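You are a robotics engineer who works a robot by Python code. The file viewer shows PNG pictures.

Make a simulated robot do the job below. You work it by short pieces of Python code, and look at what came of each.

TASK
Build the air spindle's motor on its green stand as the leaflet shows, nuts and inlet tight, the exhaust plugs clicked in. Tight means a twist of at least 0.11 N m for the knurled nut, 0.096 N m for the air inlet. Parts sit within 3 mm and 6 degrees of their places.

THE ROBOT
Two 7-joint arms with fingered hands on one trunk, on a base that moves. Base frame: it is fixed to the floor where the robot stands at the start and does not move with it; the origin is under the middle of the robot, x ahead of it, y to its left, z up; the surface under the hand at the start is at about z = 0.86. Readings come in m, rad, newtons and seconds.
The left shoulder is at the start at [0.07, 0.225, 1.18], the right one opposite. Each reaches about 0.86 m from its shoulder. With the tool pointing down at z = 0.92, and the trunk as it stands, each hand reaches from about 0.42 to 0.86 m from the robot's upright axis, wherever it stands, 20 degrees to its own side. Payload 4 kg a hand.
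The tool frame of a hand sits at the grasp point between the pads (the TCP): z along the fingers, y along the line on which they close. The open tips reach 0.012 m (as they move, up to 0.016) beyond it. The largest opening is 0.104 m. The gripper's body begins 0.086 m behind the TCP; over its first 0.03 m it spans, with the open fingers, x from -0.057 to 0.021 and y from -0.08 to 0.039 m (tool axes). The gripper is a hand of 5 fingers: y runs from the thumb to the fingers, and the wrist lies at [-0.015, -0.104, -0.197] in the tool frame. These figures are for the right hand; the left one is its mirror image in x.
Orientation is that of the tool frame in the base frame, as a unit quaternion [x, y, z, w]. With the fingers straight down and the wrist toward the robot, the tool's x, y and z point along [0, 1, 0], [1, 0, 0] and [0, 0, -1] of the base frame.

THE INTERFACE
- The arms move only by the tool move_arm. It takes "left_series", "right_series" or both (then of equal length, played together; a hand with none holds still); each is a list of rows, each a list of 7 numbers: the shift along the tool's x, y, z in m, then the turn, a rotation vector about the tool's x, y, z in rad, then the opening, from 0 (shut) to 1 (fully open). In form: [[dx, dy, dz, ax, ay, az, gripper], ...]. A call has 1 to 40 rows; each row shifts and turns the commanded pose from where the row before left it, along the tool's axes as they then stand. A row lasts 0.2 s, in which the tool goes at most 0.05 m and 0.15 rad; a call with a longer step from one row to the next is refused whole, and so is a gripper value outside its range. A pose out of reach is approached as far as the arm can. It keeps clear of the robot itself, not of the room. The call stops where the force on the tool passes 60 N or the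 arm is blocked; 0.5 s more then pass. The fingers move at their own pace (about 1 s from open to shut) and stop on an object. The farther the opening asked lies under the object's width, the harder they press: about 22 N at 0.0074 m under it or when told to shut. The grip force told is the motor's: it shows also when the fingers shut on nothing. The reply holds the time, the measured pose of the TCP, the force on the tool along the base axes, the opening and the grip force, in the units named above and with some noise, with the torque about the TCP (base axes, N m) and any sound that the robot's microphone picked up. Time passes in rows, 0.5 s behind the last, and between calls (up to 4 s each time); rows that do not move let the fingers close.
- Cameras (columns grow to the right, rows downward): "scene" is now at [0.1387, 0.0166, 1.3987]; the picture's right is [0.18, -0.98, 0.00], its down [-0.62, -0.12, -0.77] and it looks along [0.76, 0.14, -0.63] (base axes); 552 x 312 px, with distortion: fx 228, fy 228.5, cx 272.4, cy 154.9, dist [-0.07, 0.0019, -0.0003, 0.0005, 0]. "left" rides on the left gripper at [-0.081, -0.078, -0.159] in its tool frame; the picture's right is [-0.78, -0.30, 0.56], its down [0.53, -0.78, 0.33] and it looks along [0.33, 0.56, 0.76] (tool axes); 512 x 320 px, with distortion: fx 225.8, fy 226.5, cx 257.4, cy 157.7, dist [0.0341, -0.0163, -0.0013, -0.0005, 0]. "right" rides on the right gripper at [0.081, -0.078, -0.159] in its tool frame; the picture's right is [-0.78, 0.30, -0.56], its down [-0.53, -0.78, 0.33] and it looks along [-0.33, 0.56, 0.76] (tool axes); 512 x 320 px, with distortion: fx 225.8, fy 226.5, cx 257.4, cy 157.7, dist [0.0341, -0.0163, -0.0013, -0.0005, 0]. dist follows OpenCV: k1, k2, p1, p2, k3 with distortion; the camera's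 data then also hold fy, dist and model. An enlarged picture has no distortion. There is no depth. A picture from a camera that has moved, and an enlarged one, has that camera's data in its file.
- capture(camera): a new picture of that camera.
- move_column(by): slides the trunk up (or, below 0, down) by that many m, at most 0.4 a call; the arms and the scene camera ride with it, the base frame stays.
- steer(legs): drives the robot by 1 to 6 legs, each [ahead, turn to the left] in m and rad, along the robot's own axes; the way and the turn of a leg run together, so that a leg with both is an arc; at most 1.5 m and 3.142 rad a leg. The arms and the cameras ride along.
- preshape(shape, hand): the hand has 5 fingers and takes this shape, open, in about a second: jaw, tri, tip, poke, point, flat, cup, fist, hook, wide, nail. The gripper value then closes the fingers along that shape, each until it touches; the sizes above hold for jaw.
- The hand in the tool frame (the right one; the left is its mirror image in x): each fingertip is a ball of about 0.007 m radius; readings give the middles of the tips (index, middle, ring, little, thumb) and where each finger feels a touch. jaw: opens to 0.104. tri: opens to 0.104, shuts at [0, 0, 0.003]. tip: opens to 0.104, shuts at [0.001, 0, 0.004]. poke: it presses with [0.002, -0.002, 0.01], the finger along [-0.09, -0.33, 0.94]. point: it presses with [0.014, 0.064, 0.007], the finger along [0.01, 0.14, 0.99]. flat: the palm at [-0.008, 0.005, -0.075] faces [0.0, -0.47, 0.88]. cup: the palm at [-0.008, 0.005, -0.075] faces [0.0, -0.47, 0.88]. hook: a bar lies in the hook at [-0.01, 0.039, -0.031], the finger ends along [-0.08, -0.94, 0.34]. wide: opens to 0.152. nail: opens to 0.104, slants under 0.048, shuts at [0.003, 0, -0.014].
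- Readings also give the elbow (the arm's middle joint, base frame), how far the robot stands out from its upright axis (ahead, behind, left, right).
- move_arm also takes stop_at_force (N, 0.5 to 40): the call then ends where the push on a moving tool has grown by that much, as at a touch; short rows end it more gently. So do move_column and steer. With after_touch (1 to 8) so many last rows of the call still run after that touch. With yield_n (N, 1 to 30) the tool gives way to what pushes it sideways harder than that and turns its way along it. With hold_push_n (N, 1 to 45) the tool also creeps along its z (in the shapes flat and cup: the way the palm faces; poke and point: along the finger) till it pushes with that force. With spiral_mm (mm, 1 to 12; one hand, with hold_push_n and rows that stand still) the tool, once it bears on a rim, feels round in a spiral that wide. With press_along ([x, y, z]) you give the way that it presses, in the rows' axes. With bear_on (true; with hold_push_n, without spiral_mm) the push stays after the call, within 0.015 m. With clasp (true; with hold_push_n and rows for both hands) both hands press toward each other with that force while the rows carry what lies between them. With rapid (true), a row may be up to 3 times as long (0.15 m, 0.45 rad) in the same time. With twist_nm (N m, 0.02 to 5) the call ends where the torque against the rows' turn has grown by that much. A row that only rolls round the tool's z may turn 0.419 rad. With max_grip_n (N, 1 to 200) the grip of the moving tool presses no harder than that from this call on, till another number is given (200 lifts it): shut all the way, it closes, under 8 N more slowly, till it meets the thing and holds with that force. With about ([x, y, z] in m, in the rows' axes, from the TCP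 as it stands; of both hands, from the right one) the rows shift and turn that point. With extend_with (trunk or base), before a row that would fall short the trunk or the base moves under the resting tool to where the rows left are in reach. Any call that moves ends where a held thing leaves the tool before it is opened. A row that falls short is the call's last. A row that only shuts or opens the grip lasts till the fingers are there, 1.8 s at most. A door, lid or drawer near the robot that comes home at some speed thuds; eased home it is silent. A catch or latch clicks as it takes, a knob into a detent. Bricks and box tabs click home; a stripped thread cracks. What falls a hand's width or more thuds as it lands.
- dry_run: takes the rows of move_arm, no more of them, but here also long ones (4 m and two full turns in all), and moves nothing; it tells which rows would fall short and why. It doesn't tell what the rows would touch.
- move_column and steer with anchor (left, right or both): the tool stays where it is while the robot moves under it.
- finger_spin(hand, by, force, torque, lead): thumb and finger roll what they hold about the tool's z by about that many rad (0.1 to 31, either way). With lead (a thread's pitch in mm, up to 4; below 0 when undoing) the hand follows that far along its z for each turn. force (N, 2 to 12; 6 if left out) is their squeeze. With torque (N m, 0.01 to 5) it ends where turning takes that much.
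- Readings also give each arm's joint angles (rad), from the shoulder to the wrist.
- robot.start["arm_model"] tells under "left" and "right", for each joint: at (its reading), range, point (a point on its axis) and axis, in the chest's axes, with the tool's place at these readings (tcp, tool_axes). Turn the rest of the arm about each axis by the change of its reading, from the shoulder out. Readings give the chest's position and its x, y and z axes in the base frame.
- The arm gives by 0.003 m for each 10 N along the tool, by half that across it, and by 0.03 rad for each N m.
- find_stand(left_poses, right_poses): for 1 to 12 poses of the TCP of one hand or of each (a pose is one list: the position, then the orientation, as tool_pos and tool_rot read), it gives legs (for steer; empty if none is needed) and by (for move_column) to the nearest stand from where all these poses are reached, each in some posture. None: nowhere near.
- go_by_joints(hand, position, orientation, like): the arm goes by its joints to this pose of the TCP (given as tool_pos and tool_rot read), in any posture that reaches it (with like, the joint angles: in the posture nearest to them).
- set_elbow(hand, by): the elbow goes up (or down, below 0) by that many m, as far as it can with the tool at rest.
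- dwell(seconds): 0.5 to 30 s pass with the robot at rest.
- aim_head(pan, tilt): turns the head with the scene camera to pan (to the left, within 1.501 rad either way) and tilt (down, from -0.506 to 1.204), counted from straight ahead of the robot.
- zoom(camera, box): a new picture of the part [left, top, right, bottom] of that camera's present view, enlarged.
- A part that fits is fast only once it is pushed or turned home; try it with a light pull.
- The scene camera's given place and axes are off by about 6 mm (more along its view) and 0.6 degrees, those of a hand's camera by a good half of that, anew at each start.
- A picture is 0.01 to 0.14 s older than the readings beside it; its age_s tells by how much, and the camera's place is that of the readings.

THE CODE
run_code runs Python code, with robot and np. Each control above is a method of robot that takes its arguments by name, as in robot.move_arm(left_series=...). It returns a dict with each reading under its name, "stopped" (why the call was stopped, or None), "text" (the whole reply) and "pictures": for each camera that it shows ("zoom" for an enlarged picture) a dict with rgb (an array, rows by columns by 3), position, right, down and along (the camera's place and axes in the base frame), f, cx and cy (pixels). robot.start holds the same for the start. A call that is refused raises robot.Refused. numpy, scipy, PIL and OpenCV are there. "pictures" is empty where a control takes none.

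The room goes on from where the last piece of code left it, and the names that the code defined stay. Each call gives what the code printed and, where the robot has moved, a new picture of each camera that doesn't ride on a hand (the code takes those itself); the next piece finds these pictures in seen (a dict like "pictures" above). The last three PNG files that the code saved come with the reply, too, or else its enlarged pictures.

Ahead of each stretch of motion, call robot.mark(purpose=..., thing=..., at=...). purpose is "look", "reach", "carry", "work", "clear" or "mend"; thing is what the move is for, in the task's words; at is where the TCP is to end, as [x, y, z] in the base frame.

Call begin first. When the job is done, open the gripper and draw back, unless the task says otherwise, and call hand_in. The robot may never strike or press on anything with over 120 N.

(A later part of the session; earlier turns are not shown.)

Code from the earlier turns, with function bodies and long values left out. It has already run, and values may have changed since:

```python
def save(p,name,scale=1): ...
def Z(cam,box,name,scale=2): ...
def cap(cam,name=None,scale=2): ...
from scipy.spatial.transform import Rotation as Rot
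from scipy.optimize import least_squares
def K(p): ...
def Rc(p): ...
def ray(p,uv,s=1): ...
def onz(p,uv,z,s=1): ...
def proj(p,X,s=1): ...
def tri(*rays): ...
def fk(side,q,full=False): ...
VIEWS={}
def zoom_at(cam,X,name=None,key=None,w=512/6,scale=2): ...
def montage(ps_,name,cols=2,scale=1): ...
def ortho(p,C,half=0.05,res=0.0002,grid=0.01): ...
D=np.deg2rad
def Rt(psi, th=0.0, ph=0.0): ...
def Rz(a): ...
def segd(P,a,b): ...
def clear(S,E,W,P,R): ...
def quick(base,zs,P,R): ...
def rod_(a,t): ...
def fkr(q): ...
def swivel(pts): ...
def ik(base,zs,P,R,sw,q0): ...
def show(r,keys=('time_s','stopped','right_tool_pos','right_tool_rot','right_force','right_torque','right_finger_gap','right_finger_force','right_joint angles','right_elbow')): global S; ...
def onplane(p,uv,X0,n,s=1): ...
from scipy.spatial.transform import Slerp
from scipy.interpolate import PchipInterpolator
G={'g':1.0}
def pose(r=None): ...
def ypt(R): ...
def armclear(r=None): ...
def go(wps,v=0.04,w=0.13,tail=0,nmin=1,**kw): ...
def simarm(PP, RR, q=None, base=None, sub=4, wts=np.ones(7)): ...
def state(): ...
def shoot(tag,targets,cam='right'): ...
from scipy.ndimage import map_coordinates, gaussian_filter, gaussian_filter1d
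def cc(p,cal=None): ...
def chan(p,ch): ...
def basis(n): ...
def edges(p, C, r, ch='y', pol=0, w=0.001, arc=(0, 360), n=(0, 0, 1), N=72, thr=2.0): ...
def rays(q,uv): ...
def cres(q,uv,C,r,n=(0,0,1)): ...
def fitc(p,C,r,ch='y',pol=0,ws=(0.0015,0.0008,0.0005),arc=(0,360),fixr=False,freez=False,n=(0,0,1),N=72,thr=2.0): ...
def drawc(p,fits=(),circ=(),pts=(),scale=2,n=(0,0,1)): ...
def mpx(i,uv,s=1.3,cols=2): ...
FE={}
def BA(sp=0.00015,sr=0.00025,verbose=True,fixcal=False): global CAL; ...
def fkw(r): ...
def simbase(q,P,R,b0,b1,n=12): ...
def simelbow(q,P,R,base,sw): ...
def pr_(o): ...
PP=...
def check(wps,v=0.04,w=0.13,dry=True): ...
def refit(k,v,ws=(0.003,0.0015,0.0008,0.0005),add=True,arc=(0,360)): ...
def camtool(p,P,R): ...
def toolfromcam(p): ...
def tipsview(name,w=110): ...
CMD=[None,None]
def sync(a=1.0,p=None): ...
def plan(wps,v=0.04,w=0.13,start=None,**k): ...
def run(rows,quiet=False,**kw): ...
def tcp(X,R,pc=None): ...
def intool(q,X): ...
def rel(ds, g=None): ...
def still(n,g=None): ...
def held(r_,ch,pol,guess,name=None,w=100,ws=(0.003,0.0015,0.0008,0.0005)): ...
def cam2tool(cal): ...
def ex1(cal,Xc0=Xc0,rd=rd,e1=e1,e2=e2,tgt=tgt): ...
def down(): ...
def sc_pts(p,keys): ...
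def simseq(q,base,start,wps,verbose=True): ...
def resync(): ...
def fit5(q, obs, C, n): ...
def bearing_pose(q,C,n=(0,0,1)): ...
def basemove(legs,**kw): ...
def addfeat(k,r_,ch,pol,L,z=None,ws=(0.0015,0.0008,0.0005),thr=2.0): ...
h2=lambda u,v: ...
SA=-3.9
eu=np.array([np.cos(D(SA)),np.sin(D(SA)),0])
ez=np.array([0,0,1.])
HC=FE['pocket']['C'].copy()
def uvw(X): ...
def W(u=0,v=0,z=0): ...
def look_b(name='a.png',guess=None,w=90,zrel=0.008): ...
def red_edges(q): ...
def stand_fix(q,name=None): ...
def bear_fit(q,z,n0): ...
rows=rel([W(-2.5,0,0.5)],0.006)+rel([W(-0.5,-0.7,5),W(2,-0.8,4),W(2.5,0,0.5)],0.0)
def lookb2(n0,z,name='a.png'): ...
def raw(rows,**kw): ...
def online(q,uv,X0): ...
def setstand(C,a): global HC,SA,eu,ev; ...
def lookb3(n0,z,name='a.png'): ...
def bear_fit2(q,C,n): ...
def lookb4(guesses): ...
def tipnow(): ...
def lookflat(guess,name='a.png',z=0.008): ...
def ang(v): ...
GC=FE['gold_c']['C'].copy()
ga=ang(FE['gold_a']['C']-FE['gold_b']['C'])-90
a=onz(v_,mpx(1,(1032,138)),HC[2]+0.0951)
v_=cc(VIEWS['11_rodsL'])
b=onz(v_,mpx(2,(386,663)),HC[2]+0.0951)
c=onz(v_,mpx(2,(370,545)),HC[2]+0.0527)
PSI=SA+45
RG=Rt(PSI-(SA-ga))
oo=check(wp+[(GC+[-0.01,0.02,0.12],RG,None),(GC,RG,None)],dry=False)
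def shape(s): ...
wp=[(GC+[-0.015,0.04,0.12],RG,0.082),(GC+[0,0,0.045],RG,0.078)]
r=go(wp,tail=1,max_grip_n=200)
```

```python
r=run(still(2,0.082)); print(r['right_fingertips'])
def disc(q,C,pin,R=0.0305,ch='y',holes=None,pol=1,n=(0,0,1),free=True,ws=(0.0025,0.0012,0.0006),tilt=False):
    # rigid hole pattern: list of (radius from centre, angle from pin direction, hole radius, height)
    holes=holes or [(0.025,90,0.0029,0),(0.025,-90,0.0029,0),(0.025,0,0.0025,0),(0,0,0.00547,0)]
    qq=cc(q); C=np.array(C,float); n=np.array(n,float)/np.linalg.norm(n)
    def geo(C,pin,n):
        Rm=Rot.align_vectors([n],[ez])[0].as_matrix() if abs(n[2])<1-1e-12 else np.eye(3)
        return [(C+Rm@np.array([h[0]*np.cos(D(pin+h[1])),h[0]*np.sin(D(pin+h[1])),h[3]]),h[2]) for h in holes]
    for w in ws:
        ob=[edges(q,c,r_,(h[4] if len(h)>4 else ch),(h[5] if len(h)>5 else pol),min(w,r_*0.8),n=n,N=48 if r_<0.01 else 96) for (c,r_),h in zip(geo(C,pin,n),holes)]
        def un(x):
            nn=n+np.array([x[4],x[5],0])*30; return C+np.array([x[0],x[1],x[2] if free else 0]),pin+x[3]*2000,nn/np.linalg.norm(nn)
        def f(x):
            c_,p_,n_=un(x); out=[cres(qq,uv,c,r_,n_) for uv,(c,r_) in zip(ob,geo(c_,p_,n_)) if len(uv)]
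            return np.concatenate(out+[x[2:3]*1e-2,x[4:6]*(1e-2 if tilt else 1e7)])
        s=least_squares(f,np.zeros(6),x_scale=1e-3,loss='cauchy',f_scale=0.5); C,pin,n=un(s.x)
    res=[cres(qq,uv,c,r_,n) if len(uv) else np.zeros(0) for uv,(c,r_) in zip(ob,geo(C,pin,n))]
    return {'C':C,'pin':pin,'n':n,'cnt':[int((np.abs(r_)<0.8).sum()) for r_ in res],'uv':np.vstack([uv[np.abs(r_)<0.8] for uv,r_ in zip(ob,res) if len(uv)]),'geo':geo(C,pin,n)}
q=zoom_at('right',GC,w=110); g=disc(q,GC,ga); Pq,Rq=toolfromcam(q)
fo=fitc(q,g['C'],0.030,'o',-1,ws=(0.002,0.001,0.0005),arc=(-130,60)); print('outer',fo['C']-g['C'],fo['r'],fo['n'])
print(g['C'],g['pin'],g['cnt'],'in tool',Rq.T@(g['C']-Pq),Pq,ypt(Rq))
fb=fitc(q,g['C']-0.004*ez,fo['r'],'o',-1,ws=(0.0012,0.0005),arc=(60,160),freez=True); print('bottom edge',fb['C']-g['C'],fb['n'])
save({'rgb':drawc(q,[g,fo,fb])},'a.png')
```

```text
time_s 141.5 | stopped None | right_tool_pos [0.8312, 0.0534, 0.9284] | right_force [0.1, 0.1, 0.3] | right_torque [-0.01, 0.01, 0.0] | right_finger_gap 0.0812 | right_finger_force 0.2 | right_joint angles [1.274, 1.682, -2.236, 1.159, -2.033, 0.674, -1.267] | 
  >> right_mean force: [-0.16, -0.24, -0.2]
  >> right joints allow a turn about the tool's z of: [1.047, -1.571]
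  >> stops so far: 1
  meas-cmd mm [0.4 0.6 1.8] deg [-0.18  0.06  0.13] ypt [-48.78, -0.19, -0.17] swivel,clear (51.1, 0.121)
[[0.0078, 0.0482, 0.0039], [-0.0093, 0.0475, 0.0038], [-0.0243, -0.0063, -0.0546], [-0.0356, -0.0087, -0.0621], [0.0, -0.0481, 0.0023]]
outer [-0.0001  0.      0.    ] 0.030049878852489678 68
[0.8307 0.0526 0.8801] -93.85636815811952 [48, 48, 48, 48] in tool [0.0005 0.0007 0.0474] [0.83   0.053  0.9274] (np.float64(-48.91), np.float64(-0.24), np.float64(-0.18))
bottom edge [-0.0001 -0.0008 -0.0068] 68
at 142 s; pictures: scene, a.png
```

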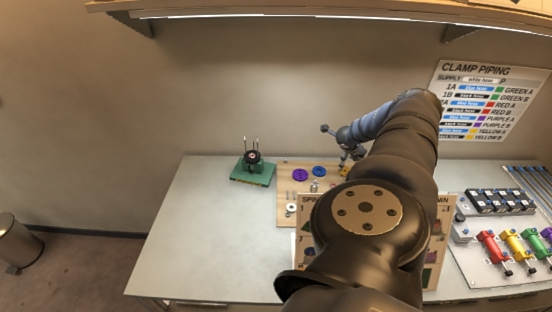

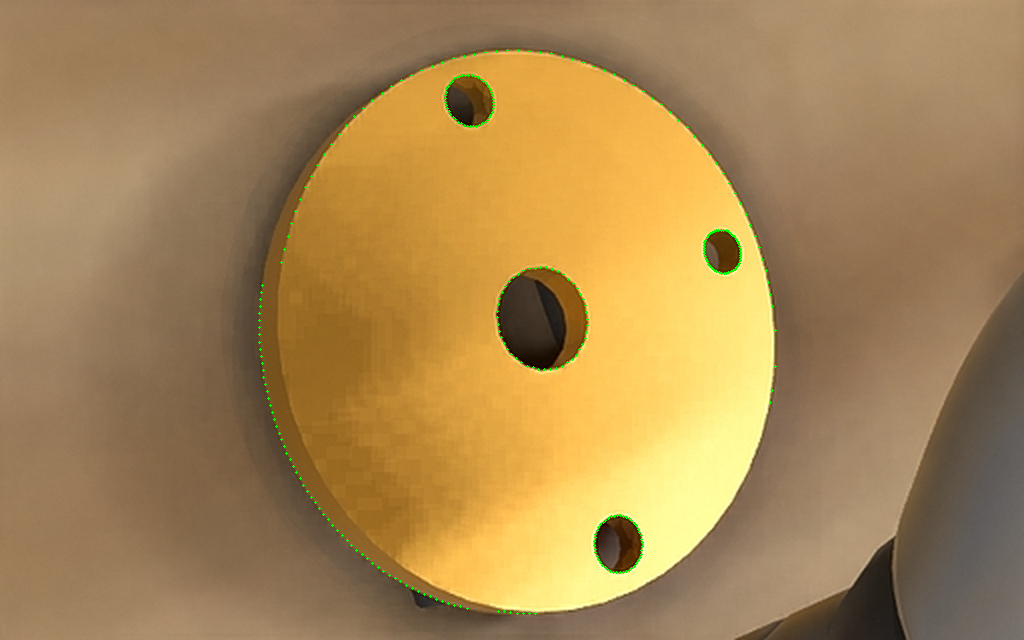

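```python
def _plan(wps,v=0.04,w=0.13,start=None,g0=None,ease=True,nmin=1):
    P0_,R0=start
    Ps=[P0_]; Rs=[R0]; gs=[G['g'] if g0 is None else g0]
    for P,R,g in wps:
        Ps.append(np.array(P,float)); Rs.append(Rs[-1] if R is None else R); gs.append(gs[-1] if g is None else min(1,max(0,g/0.104)))
    Ps=np.array(Ps); Rr=Rot.from_matrix(np.array(Rs))
    d=[max(np.linalg.norm(Ps[i+1]-Ps[i])/v,(Rr[i].inv()*Rr[i+1]).magnitude()/w,1e-3) for i in range(len(wps))]
    T=np.r_[0,np.cumsum(d)]; f=PchipInterpolator(T,Ps); sl=Slerp(T,Rr)
    n=max(nmin,int(np.ceil(T[-1]+(1 if ease and T[-1]>2 else 0))))
    while True:
        st=np.ones(n)
        if ease and n>=4: st[0]=st[-1]=0.5
        ts=np.clip(np.r_[0,np.cumsum(st)]/st.sum()*T[-1],0,T[-1])
        PP=f(ts); RR=sl(ts); rows=[]
        for i in range(n):
            k=min(int(np.searchsorted(T,ts[i]+1e-9,side='right')),len(wps)) if i<n-1 else len(wps)
            rows.append(list(RR[i].inv().apply(PP[i+1]-PP[i]))+list((RR[i].inv()*RR[i+1]).as_rotvec())+[float(gs[k])])
        a=np.array(rows)
        if np.linalg.norm(a[:,:3],axis=1).max()<0.0495 and np.linalg.norm(a[:,3:6],axis=1).max()<0.148: break
        n+=1
    return [[float(x) for x in r] for r in rows],PP,RR.as_matrix()
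def steps(d,fr): return [np.array(d)*f for f in fr]
d=Rq@(Rq.T@(g['C']-Pq)-np.array([-0.0004,0,0.0007])); print(d)
r=run(rel(steps(d+[0,0,0.003],[0.2,0.35,0.3,0.15]),0.076))
r=run(rel([[0,0,-0.001]]*3),stop_at_force=3)
q=zoom_at('right',GC,w=120); g=disc(q,GC,ga); Pq,Rq=toolfromcam(q); print(g['cnt'],'in tool',Rq.T@(g['C']-Pq),Pq,S['right_fingertips']); save({'rgb':drawc(q,[g])},'a.png')
```

```text
[ 0.0011 -0.0002 -0.0467]
time_s 142.8 | stopped None | right_tool_pos [0.8318, 0.0518, 0.8825] | right_force [0.2, -0.2, -0.6] | right_torque [-0.03, -0.01, -0.03] | right_finger_gap 0.0751 | right_finger_force 0.0 | right_joint angles [1.07, 1.515, -2.295, 1.025, -1.908, 0.501, -1.155] | 
  >> right joints allow a turn about the tool's z of: [0.873, -0.349]
  >> stops so far: 1
  meas-cmd mm [-0.1 -0.8 -0.4] deg [-0.14 -0.05  0.13] ypt [-48.78, -0.08, -0.21] swivel,clear (67.4, 0.109)
time_s 143.6 | stopped None | right_tool_pos [0.8308, 0.0517, 0.8806] | right_force [0.4, -0.3, -0.1] | right_torque [-0.02, -0.01, -0.01] | right_finger_gap 0.0751 | right_finger_force 0.0 | right_joint angles [1.059, 1.504, -2.3, 1.011, -1.894, 0.492, -1.154] | 
  >> right_touch: [-, [-0.0132, 0.0461, 0.0112], -, -, -]
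  >> right joints allow a turn about the tool's z of: [0.873, -0.349]
  >> stops so far: 1
  meas-cmd mm [-1.1 -0.9  0.7] deg [-0.25 -0.09  0.13] ypt [-48.78, -0.12, -0.32] swivel,clear (68.4, 0.109)
[48, 48, 48, 19] in tool [ 0.0003 -0.0003  0.0003] [0.8304 0.0538 0.8807] [[0.0079, 0.0456, 0.0042], [-0.0097, 0.0454, 0.0032], [-0.0243, -0.0063, -0.0546], [-0.0356, -0.0087, -0.0621], [-0.0005, -0.0465, 0.0034]]
at 144 s; pictures: scene, a.png
```

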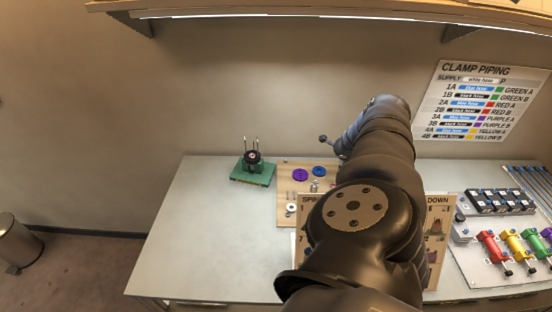

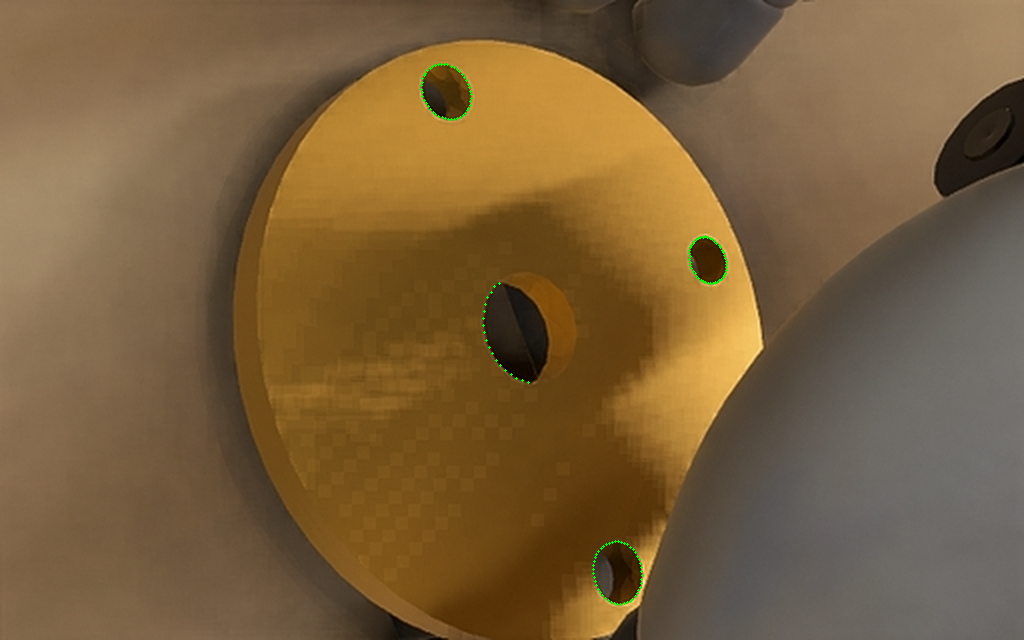

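```python
q_=cap('right','a.png')
```

```text
at 144 s; pictures: a.png
```

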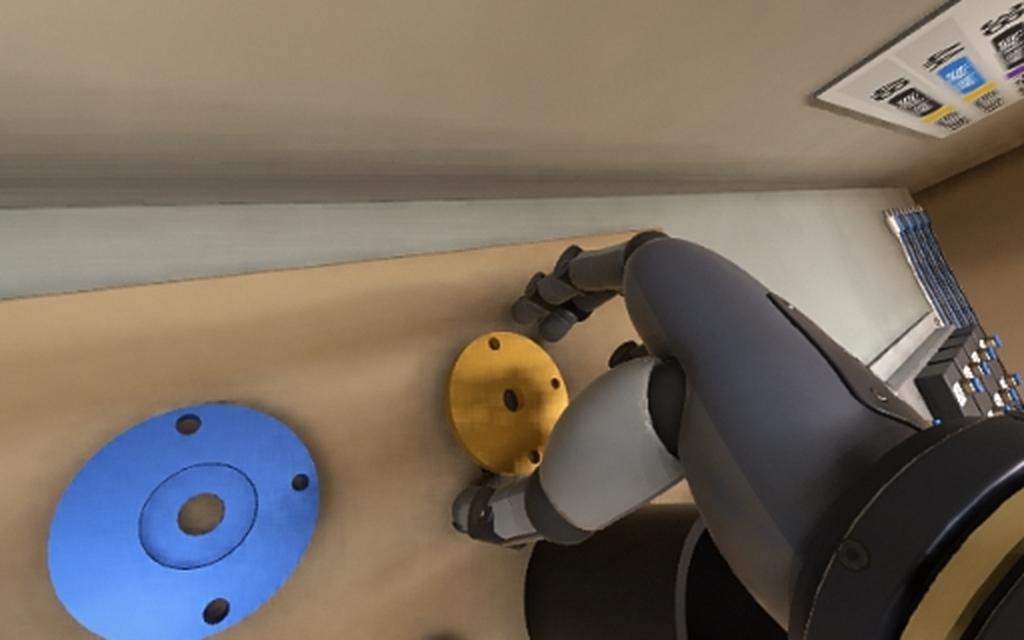

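```python
r_=run(still(1,0.0),max_grip_n=10)
print(r_['right_fingertips'],r_['right_touch'])
P,R=pose()
q_=zoom_at('right',GC,w=130)
f_=disc(q_,GC,ga); print(f_['C'],f_['pin'],f_['cnt'],GC,ga)
save({'rgb':drawc(q_,circ=f_['geo'])},'a.png')
```

```text
time_s 144.7 | stopped None | right_tool_pos [0.831, 0.0517, 0.8807] | right_force [0.4, -0.5, 1.3] | right_torque [-0.02, -0.01, 0.04] | right_finger_gap 0.0561 | right_finger_force 0.3 | right_joint angles [1.059, 1.504, -2.3, 1.012, -1.895, 0.492, -1.154] | 
  >> right_mean force: [0.25, -0.01, 0.33]
  >> right_touch: [[0.0107, 0.0333, 0.0098], [-0.0099, 0.0287, 0.0069], -, -, [0.0011, -0.0324, 0.0034]]
  >> right joints allow a turn about the tool's z of: [0.873, -0.349]
  >> stops so far: 1
  meas-cmd mm [-0.9 -0.9  0.8] deg [-0.25 -0.09  0.13] ypt [-48.78, -0.12, -0.32] swivel,clear (68.4, 0.109)
[[0.0078, 0.0336, 0.0039], [-0.0098, 0.0331, 0.0042], [-0.0243, -0.0063, -0.0546], [-0.0356, -0.0087, -0.0621], [0.0003, -0.0385, 0.0026]] [[0.0107, 0.0333, 0.0098], [-0.0099, 0.0287, 0.0069], None, None, [0.0011, -0.0324, 0.0034]]
[0.8302 0.0544 0.8805] -93.68485573863894 [48, 45, 48, 19] [0.8308 0.0526 0.8805] -93.98125666976225
at 145 s; pictures: scene, a.png
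```

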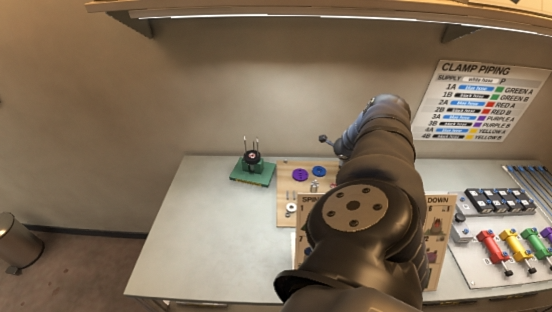

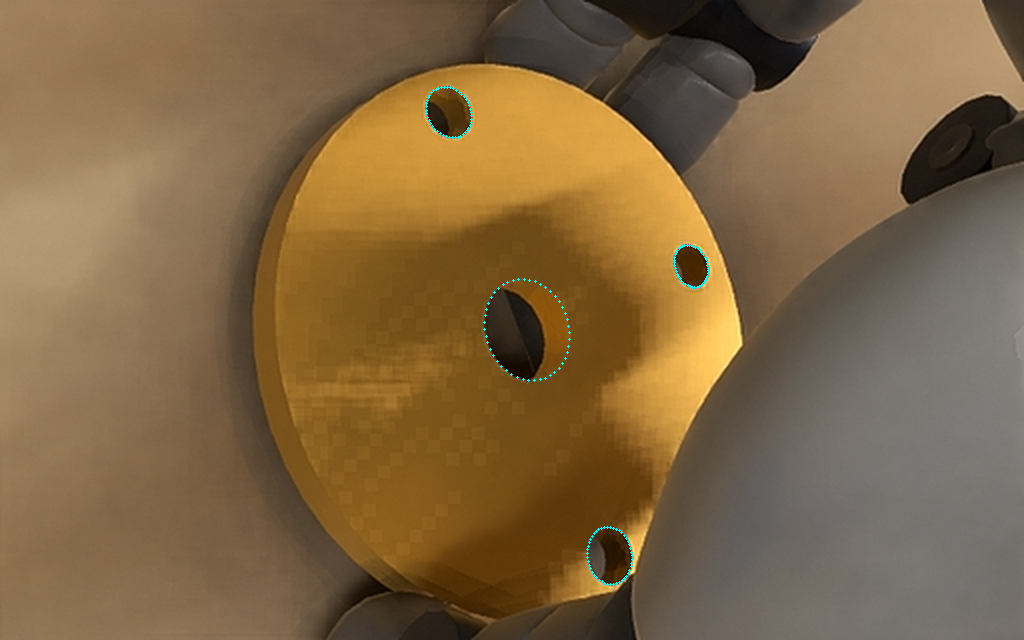

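```python
r_=robot.capture(camera='right')
print({k:v for k,v in r_.items() if k not in('pictures','text')})
```

```text
{'stopped': None, 'taken': ''}
at 145 s; pictures: none, as the robot has not moved
```

```python
robot.mark(purpose='carry',thing='gold plate',at=[float(x) for x in W(0,0,100)])
r_=run(rel([[0,0,0],[0,0,0.004],[0,0,0.008],[0,0,0.010]],0.0))
print(r_['right_fingertips'],r_['right_touch'])
def heldplate(guess,pin_rel,name='a.png',w=130,**kw):
    P,R=pose(); q=zoom_at('right',P+R@np.array(guess),w=w); Pq,Rq=toolfromcam(q)
    psi=ypt(Rq)[0]
    f=disc(q,Pq+Rq@np.array(guess),psi+pin_rel,n=-Rq[:,2],tilt=True,**kw)
    ct=Rq.T@(f['C']-Pq); nt=Rq.T@f['n']
    print('centre in tool mm',(ct*1e3).round(2),'n in tool',nt.round(4),'n world',f['n'].round(4),'pin rel',round(f['pin']-psi,2),f['cnt'])
    if name: save({'rgb':drawc(q,circ=f['geo'],n=f['n'])},name)
    return f,ct,nt,f['pin']-psi,q
hp=heldplate([0.001,-0.003,0.0],-45)
```

```text
time_s 146.0 | stopped None | right_tool_pos [0.8315, 0.0534, 0.9028] | right_force [0.8, -0.4, -1.4] | right_torque [0.02, 0.0, 0.01] | right_finger_gap 0.0518 | right_finger_force 9.2 | right_joint angles [1.124, 1.587, -2.234, 1.084, -1.963, 0.576, -1.201] | 
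  >> right_touch: [[0.0081, 0.0281, 0.0042], [-0.0082, 0.0277, 0.0043], -, -, [0.0012, -0.0315, 0.0028]]
  >> right joints allow a turn about the tool's z of: [0.873, -0.524]
  >> stops so far: 1
  meas-cmd mm [-0.4  0.8  0.9] deg [-0.18  0.06  0.13] ypt [-48.78, -0.19, -0.17] swivel,clear (60.3, 0.116)
[[0.0092, 0.0315, 0.0037], [-0.0089, 0.0319, 0.0045], [-0.0249, -0.0072, -0.0631], [-0.036, -0.0063, -0.0687], [0.0005, -0.0365, 0.0027]] [[0.0081, 0.0281, 0.0042], [-0.0082, 0.0277, 0.0043], None, None, [0.0012, -0.0315, 0.0028]]
centre in tool mm [ 0.63 -0.18  0.65] n in tool [-0.0106  0.0058 -0.9999] n world [-0.0046 -0.0054  1.    ] pin rel -45.44 [48, 35, 48, 21]
at 146 s; pictures: scene, a.png
```

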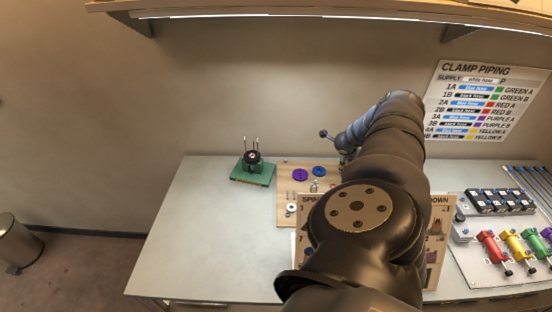

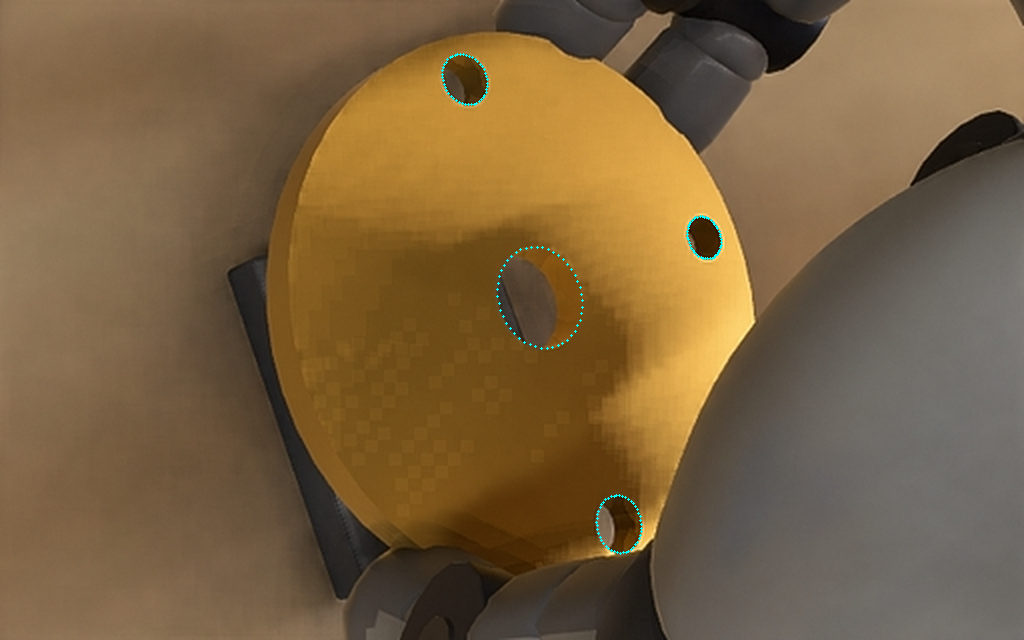

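```python
PCg=hp[1].copy(); prel=hp[3]
RS=Rt(SA-prel)
wps=[(np.array([0.828,0.075,0.99]),Rt(-42),0.0),(np.array([0.835,0.25,1.09]),Rt(-5),0.0),(tcp(W(0,0,128),RS,PCg)+np.array([0,-0.03,0.003]),Rt(SA-prel-4),0.0),(tcp(W(0,0,114),RS,PCg),RS,0.0)]
oo=check(wps)
rows,PP,RR=plan(wps)
print(np.array(PP).round(3)); print([r[6] for r in rows])
```

```text
rows 48 min clr -0.051 max err 1.5155 max elbow z 1.66
   q [ 0.71  2.57 -2.57  2.51 -2.86 -2.01 -0.69] sw 90 clr 0.105 err 1.3544 elbow [0.33 0.03 1.55]
Traceback (most recent call last):
  File "code97", line 4, in <module>
    oo=check(wps)
  File "code25", line 5, in check
    if dry: print('   dry:',robot.dry_run(right_series=rows)['text'].split('\n')[0])
                            ~~~~~~~~~~~~~^^^^^^^^^^^^^^^^^^^
Refused: the rows must be a list of 1 to 40 entries
at 146 s; pictures: none, as the robot has not moved
```

```python
rows,PP,RR=plan(wps); oo=simarm(PP,RR)
for i in range(0,len(oo),3): print(i,PP[i].round(3),ypt(RR[i])[0],end=''); pr_(oo[i])
print(W(0,0,114),SA)
```

```text
0 [0.832 0.053 0.902] -48.91   q [ 1.16  1.66 -2.18  1.15 -2.02  0.62 -1.25] sw 54 clr 0.120 err 0.0000 elbow [0.54 0.1  1.35]
3 [0.828 0.073 0.987] -42.33   q [ 1.23  1.9  -1.86  1.43 -2.15  0.83 -1.54] sw 32 clr 0.145 err 0.0000 elbow [0.49 0.05 1.38]
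6 [0.831 0.17  1.057] -23.73   q [ 1.26  1.89 -1.62  1.62 -2.16  0.96 -1.8 ] sw 18 clr 0.171 err 0.0000 elbow [0.5  0.05 1.38]
9 [0.835 0.25  1.09 ] -4.96   q [ 1.27  1.88 -1.58  1.64 -2.1   0.9  -2.02] sw 16 clr 0.176 err 0.0000 elbow [0.5  0.05 1.38]
12 [0.819 0.245 1.076] -2.64   q [ 1.25  1.93 -1.65  1.73 -2.16  0.81 -1.96] sw 20 clr 0.160 err 0.0000 elbow [0.49 0.04 1.38]
15 [0.777 0.23  1.039] -0.33   q [ 1.25  2.01 -1.83  1.86 -2.37  0.7  -1.77] sw 27 clr 0.111 err 0.0000 elbow [0.46 0.03 1.39]
18 [0.713 0.209 0.982] 1.99   q [ 1.38  2.09 -2.17  1.98 -2.77  0.63 -1.5 ] sw 34 clr 0.024 err 0.0000 elbow [0.44 0.01 1.37]
21 [0.632 0.182 0.908] 4.31   q [ 1.91  2.54 -2.55  1.98 -2.86  0.63 -1.95] sw 15 clr -0.047 err 0.0095 elbow [ 0.3  -0.02  1.25]
24 [0.54  0.151 0.821] 6.62   q [ 2.05  2.57 -2.57  1.93 -2.86  0.45 -2.31] sw 5 clr -0.046 err 0.1799 elbow [ 0.3  -0.01  1.21]
27 [0.442 0.118 0.725] 8.94   q [ 2.14  2.57 -2.57  2.03 -2.86  0.28 -2.88] sw -5 clr -0.043 err 0.4069 elbow [0.31 0.   1.19]
30 [0.342 0.084 0.624] 11.25   q [ 2.09  2.57 -2.57  2.02 -2.86 -0.03 -3.  ] sw -1 clr -0.048 err 0.5794 elbow [ 0.31 -0.    1.2 ]
33 [0.247 0.052 0.521] 13.57   q [ 2.07  2.57 -2.57  1.85 -2.86 -0.33 -3.  ] sw 5 clr -0.042 err 0.7093 elbow [ 0.3  -0.01  1.21]
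36 [0.16  0.023 0.42 ] 15.89   q [ 1.07 -0.4  -0.94  2.51 -2.23  2.01  2.35] sw -48 clr 0.190 err 1.1033 elbow [0.29 0.59 1.22]
39 [ 0.087 -0.001  0.324] 18.2   q [ 2.97 -0.4   0.3   2.51 -2.86  2.01  0.56] sw 67 clr 0.195 err 1.3961 elbow [0.18 0.39 1.66]
42 [ 0.034 -0.019  0.237] 20.52   q [-1.15  1.11 -2.57  2.51 -2.86 -2.01  3.  ] sw -154 clr 0.130 err 1.1631 elbow [0.43 0.01 1.3 ]
45 [ 0.004 -0.029  0.163] 22.83   q [ 2.97 -0.4   2.57  2.51  0.59  2.01  1.96] sw 117 clr 0.088 err 1.3422 elbow [0.21 0.41 1.65]
[0.    0.    0.114] -17.448215627254598
at 146 s; pictures: none, as the robot has not moved
```

```python
def H(u=0,v=0,z=0): return HC+W(u,v,z)
wps=[(np.array([0.828,0.075,0.99]),Rt(-42),0.0),(np.array([0.835,0.25,1.09]),Rt(-5),0.0),(tcp(H(0,0,128),RS,PCg)+np.array([0,-0.03,0.003]),Rt(SA-prel-4),0.0),(tcp(H(0,0,114),RS,PCg),RS,0.0)]
oo=check(wps)
rows,PP,RR=plan(wps)
for i in range(0,len(oo)): print(i,PP[i+1].round(3),ypt(RR[i+1])[0],end=''); pr_(oo[i])
```

```text
rows 14 min clr 0.121 max err 0.0000 max elbow z 1.38
   q [ 1.28  1.5  -1.49  1.43 -1.93  0.8  -2.51] sw 9 clr 0.156 err 0.0000 elbow [0.57 0.15 1.34]
   dry: every row is in reach
0 [0.831 0.055 0.923] -47.47   q [ 1.17  1.67 -2.17  1.16 -2.03  0.63 -1.25] sw 54 clr 0.121 err 0.0000 elbow [0.54 0.1  1.35]
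1 [0.829 0.064 0.962] -44.6   q [ 1.22  1.79 -2.04  1.28 -2.11  0.74 -1.36] sw 43 clr 0.130 err 0.0000 elbow [0.52 0.07 1.36]
2 [0.828 0.076 0.992] -41.33   q [ 1.23  1.86 -1.93  1.37 -2.14  0.81 -1.46] sw 36 clr 0.139 err 0.0000 elbow [0.5  0.05 1.37]
3 [0.828 0.097 1.018] -34.39   q [ 1.23  1.92 -1.84  1.45 -2.15  0.83 -1.58] sw 31 clr 0.148 err 0.0000 elbow [0.49 0.04 1.38]
4 [0.829 0.128 1.043] -27.45   q [ 1.24  1.94 -1.75  1.53 -2.15  0.86 -1.69] sw 26 clr 0.158 err 0.0000 elbow [0.48 0.04 1.38]
5 [0.831 0.164 1.064] -20.5   q [ 1.24  1.94 -1.67  1.59 -2.14  0.89 -1.8 ] sw 22 clr 0.167 err 0.0000 elbow [0.48 0.04 1.38]
6 [0.833 0.204 1.08 ] -13.56   q [ 1.25  1.92 -1.61  1.62 -2.13  0.91 -1.89] sw 18 clr 0.174 err 0.0000 elbow [0.49 0.04 1.38]
7 [0.835 0.242 1.089] -6.62   q [ 1.26  1.88 -1.57  1.64 -2.11  0.91 -1.98] sw 16 clr 0.178 err 0.0000 elbow [0.5  0.05 1.38]
8 [0.837 0.278 1.092] 0.11   q [ 1.26  1.83 -1.54  1.63 -2.09  0.9  -2.07] sw 14 clr 0.179 err 0.0000 elbow [0.51 0.06 1.37]
9 [0.842 0.316 1.094] 6.76   q [ 1.27  1.76 -1.52  1.6  -2.06  0.88 -2.17] sw 12 clr 0.178 err 0.0000 elbow [0.52 0.08 1.37]
10 [0.847 0.355 1.095] 13.42   q [ 1.28  1.69 -1.5   1.56 -2.02  0.87 -2.28] sw 11 clr 0.172 err 0.0000 elbow [0.54 0.1  1.36]
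11 [0.85  0.393 1.096] 20.08   q [ 1.29  1.61 -1.48  1.51 -1.98  0.85 -2.4 ] sw 9 clr 0.166 err 0.0000 elbow [0.55 0.12 1.35]
12 [0.851 0.428 1.091] 25.8   q [ 1.29  1.54 -1.48  1.46 -1.94  0.83 -2.49] sw 8 clr 0.160 err 0.0000 elbow [0.56 0.14 1.35]
13 [0.851 0.444 1.079] 28.0   q [ 1.28  1.5  -1.49  1.43 -1.93  0.8  -2.51] sw 9 clr 0.156 err 0.0000 elbow [0.57 0.15 1.34]
at 146 s; pictures: scene
```

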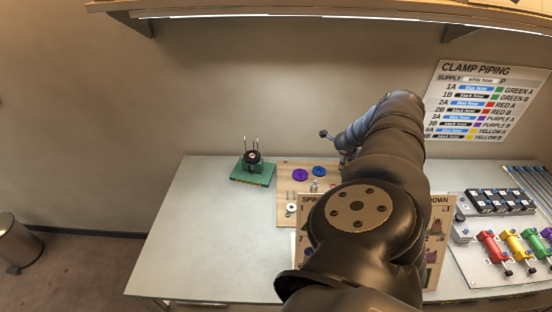

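```python
robot.mark(purpose='carry',thing='gold plate',at=[float(x) for x in tcp(H(0,0,28),RS,PCg)])
r_=go(wps,tail=1)
print(r_['right_touch'])
hp=heldplate(PCg,prel,name='a.png')
q1=zoom_at('right',H(0,0,30),w=150); save(q1,'b.png',2)
cap('right','c.png')
```

```text
time_s 149.4 | stopped None | right_tool_pos [0.8513, 0.445, 1.0785] | right_force [-0.6, -0.1, -1.1] | right_torque [0.01, 0.01, 0.02] | right_finger_gap 0.0514 | right_finger_force 9.7 | right_joint angles [1.141, 1.485, -1.333, 1.421, -1.943, 0.822, -2.52] | 
  >> right_touch: [[0.008, 0.0284, 0.0038], [-0.0078, 0.0275, 0.0036], -, -, [0.0024, -0.0306, 0.003]]
  >> right joints allow a turn about the tool's z of: [2.094, -0.175]
  >> stops so far: 1
  meas-cmd mm [ 0.8  1.  -0.3] deg [-0.29  0.18 -0.16] ypt [27.84, -0.18, 0.29] swivel,clear (7.2, 0.153)
[[0.008, 0.0284, 0.0038], [-0.0078, 0.0275, 0.0036], None, None, [0.0024, -0.0306, 0.003]]
centre in tool mm [ 1.17 -0.4   0.72] n in tool [-0.0112  0.005  -0.9999] n world [ 0.0135 -0.0021  0.9999] pin rel -46.47 [48, 48, 40, 48]
at 149 s; pictures: scene, a.png, b.png, c.png
```

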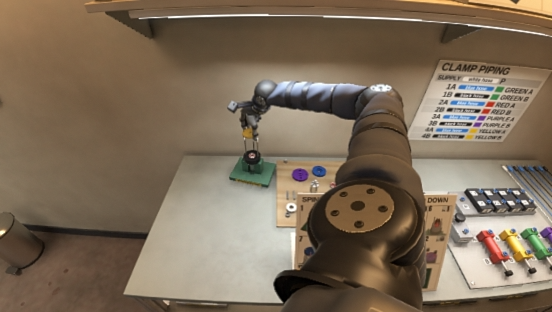

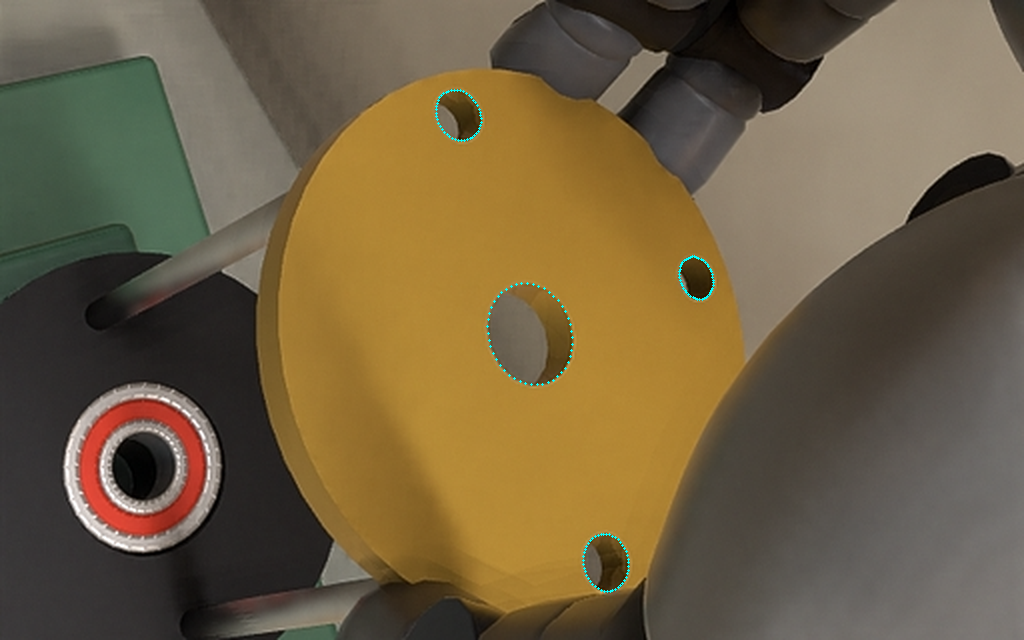

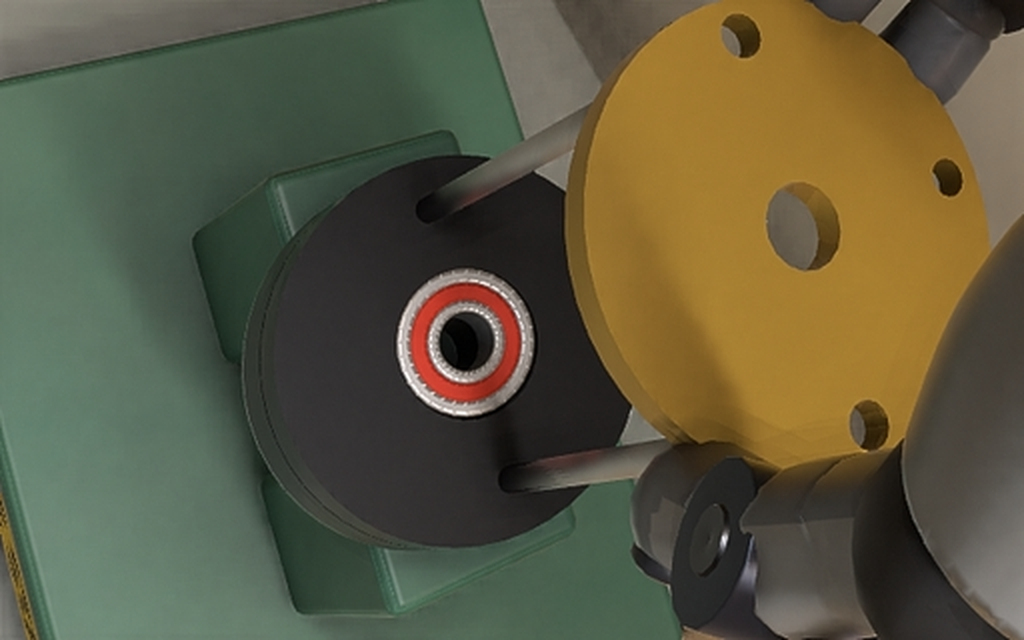

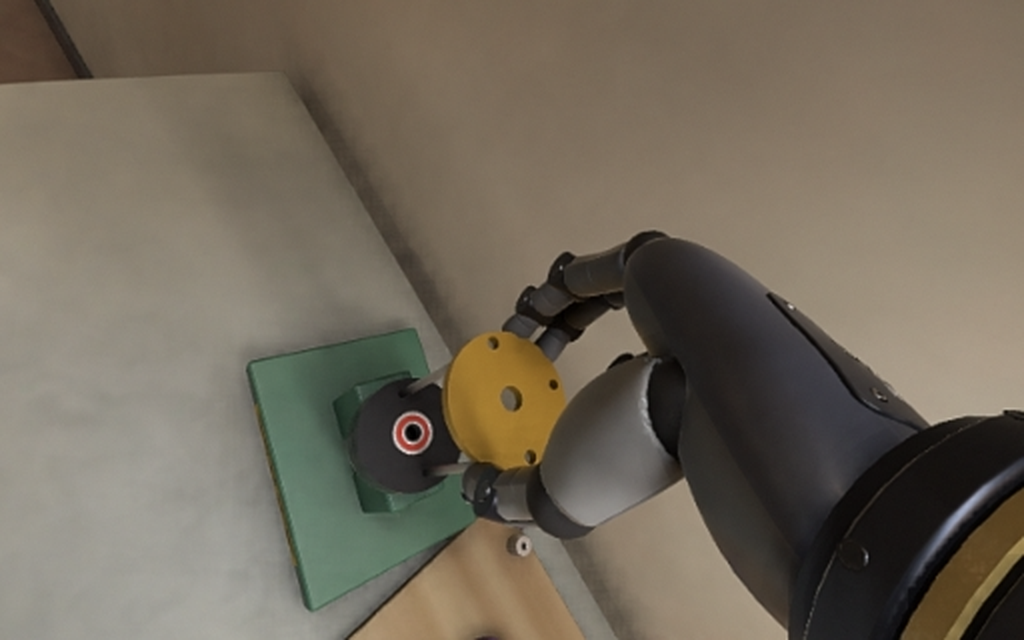

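```python
def rodedges(p,B,zs,r=0.0025,w=0.0012,thr=2.0,axis=None):
    q=cc(p); rgb=np.asarray(p['rgb']).astype(float); ims=[gaussian_filter(rgb[...,k],0.6) for k in range(3)]; Hh,Ww=ims[0].shape; out=[]
    ax=ez if axis is None else axis
    for z in zs:
        X=B+ax*z; s=np.cross(ax,X-q['position']); s/=np.linalg.norm(s)
        for sg in(-1,1):
            a=proj(q,X+sg*s*(r-min(w,r*0.7))); b=proj(q,X+sg*s*(r+w))
            if min(a.min(),b.min())<1 or max(a[0],b[0])>Ww-2 or max(a[1],b[1])>Hh-2: continue
            L=np.linalg.norm(b-a); m=max(int(L*4),12); t=np.linspace(0,1,m); pts=a+t[:,None]*(b-a)
            g=np.sqrt(sum((np.gradient(map_coordinates(im,[pts[:,1],pts[:,0]],order=3,prefilter=False))*(m-1)/L)**2 for im in ims)/3)
            i=int(np.argmax(g))
            if i<1 or i>m-2 or g[i]<thr: continue
            den=g[i-1]-2*g[i]+g[i+1]; di=0.5*(g[i-1]-g[i+1])/den if den<0 else 0
            out.append(list(a+(i+di)/(m-1)*(b-a))+[sg])
    return np.array(out).reshape(-1,3)
def rodres(q,e,B,r=0.0025,axis=None):
    if not len(e): return np.zeros(0)
    ax=ez if axis is None else axis
    o,d=rays(q,e[:,:2]); s=np.cross(ax,d); s/=np.linalg.norm(s,axis=1)[:,None]
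    return (s@(o-B)-e[:,2]*r)*q['f']/np.linalg.norm(B+ax*0.04-o)
def standfit(p,circs,zL=(5,90),zR=(5,90),zP=None,C=None,a=None,freez=True,ws=(0.0018,0.0009,0.0005)):
    # circs: (height mm, radius, channel, polarity[,arc])
    q=cc(p); C=HC.copy() if C is None else C.copy(); a=SA if a is None else a
    def rb(C,a): return [C+0.025*np.array([np.cos(D(a+k)),np.sin(D(a+k)),0]) for k in(90,-90,0)]
    rr=[0.0025,0.0025,0.002]
    for w in ws:
        ec=[edges(p,C+ez*c[0]*1e-3,c[1],c[2],c[3],w,arc=c[4] if len(c)>4 else (0,360),N=120) for c in circs]
        er=[rodedges(p,B,np.arange(z[0],z[1],1.0)*1e-3,r_,w) if z else np.zeros((0,3)) for B,z,r_ in zip(rb(C,a),(zL,zR,zP),rr)]
        def f(x,sep=False):
            c_=C+np.array([x[0],x[1],x[2] if freez else 0]); a_=a+x[3]*2000
            o=[cres(q,e,c_+ez*c[0]*1e-3,c[1]) if len(e) else np.zeros(0) for e,c in zip(ec,circs)]+[rodres(q,e,B,r_) for e,B,r_ in zip(er,rb(c_,a_),rr)]
            return o if sep else np.concatenate(o+[x[2:4]*10])
        s=least_squares(f,np.zeros(4),x_scale=1e-3,loss='cauchy',f_scale=0.5); res=f(s.x,True)
        C=C+np.array([s.x[0],s.x[1],s.x[2] if freez else 0]); a+=s.x[3]*2000
    uv=np.vstack([e[np.abs(r_)<0.8][:,:2] for e,r_ in zip(ec+er,res) if len(e)])
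    return {'C':C,'a':a,'uv':uv,'cnt':[int((np.abs(r_)<0.8).sum()) for r_ in res],'med':[round(float(np.median(r_)),2) if len(r_) else None for r_ in res]}
CIRC0=[(0,0.03443,'y',0),(0,0.01038,'r',-1),(0,0.00742,'r',1)]
def relmeas(n=3,circs=CIRC0,X=None,w=150,holes=None,ch='y',pol=1,name='a.png',PCk=None,pr=None,**kw):
    out=[]
    for i in range(n):
        q=zoom_at('right',X,w=w); Pq,Rq=toolfromcam(q)
        fp=disc(q,Pq+Rq@PCk,ypt(Rq)[0]+pr,n=-Rq[:,2],tilt=True,holes=holes,ch=ch,pol=pol); fs=standfit(q,circs,**kw)
        d=uvw(fp['C']-fs['C'])*1e3
        print('stand',fs['C'].round(4),round(fs['a'],2),fs['cnt'],fs['med'],'| part-stand uvz',d.round(2),'dyaw %.2f'%(fp['pin']-fs['a']),'n',uvw(fp['n'])[:2].round(4),fp['cnt'])
        out.append(np.r_[d,fp['pin']-fs['a'],fp['n'],fs['C'],fs['a']])
    save({'rgb':drawc(q,[fs,fp])},name); return np.mean(out,0)
PCg=hp[1].copy(); prel=hp[3]
m=relmeas(4,X=H(0,0,65),PCk=PCg,pr=prel,zL=(8,60),zR=(8,40)); print(m)
```

```text
stand [0.8502 0.4446 0.9636] -21.72 [39, 120, 120, 99, 56, 0] [0.13, -0.01, 0.0, -0.08, -0.01, None] | part-stand uvz [ -0.99  -0.2  113.83] dyaw 3.03 n [0.0135 0.0014] [48, 48, 40, 48]
stand [0.8502 0.4446 0.9636] -21.71 [38, 120, 120, 99, 53, 0] [0.11, -0.02, -0.01, -0.08, -0.0, None] | part-stand uvz [ -1.    -0.2  113.83] dyaw 3.02 n [0.0134 0.0014] [48, 48, 40, 48]
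stand [0.8502 0.4446 0.9636] -21.69 [37, 120, 120, 99, 56, 0] [0.12, -0.03, -0.01, -0.07, 0.0, None] | part-stand uvz [ -1.    -0.2  113.85] dyaw 3.00 n [0.0135 0.0014] [48, 48, 40, 48]
stand [0.8502 0.4446 0.9636] -21.7 [36, 120, 120, 99, 53, 0] [0.14, -0.03, 0.01, -0.07, -0.01, None] | part-stand uvz [ -1.01  -0.2  113.85] dyaw 3.01 n [0.0135 0.0013] [48, 48, 40, 48]
[ -1.0029  -0.2012 113.8389   3.0166   0.0133  -0.0027   0.9999   0.8502   0.4446   0.9636 -21.7063]
at 149 s; pictures: a.png
```

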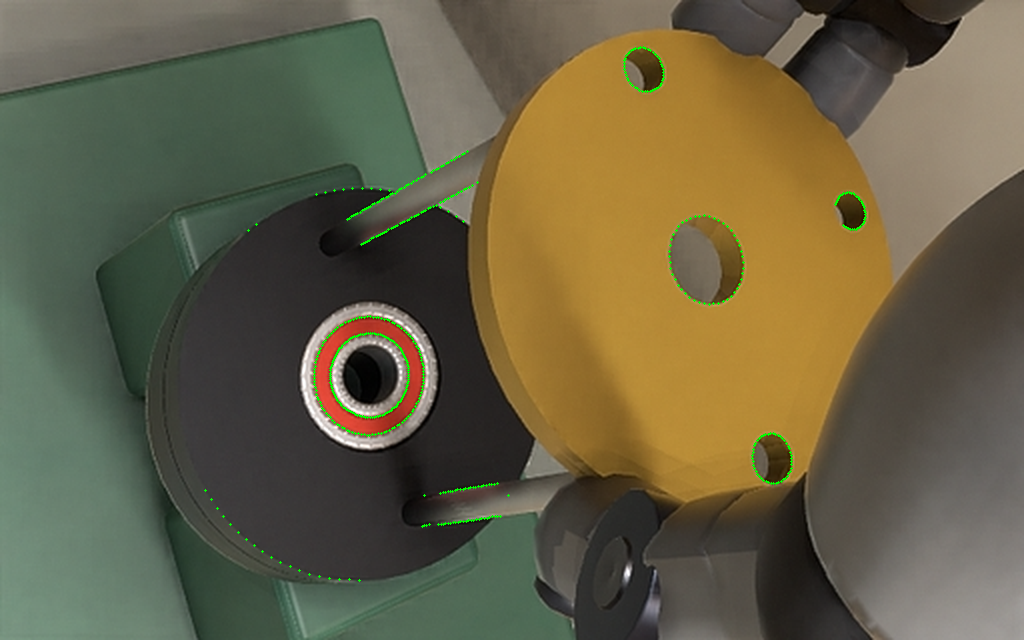

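```python
for i in range(3):
    q=zoom_at('right',H(0,0,20),w=100)
    fs=standfit(q,CIRC0,zL=(8,50),zR=(8,40))
    cam=cc(q)['position']; o=[]
    for sg in(1,-1):
        B=fs['C']+W(0,25*sg,0); a0=ang(cam-B)
        f=fitc(q,B,0.0025,'y',1,ws=(0.0025,0.001,0.0006),arc=(a0-70,a0+70),fixr=True,N=40,thr=0.8); o.append(f)
        print(uvw(f['C']-fs['C']).round(5)*1e3,f['n'],round(f['rms'],2))
    print('yaw',ang(o[0]['C']-o[1]['C'])-90,fs['a'],fs['C'])
im=drawc(q,o,scale=3); im=np.clip((im/255.)**0.6*255,0,255).astype(np.uint8); save({'rgb':im},'a.png')
```

```text
[ 0.5  24.72  0.  ] 40 0.11
[  0.4  -25.42   0.  ] 40 0.12
yaw -17.56118325230375 -21.81190920060535 [0.8502 0.4445 0.9636]
[ 0.5  24.72  0.  ] 40 0.09
[  0.39 -25.42   0.  ] 40 0.12
yaw -17.56492264104159 -21.83028277541381 [0.8502 0.4445 0.9636]
[ 0.5  24.71  0.  ] 40 0.1
[  0.39 -25.42   0.  ] 40 0.12
yaw -17.566274062536493 -21.848085648077085 [0.8502 0.4445 0.9637]
at 149 s; pictures: a.png
```

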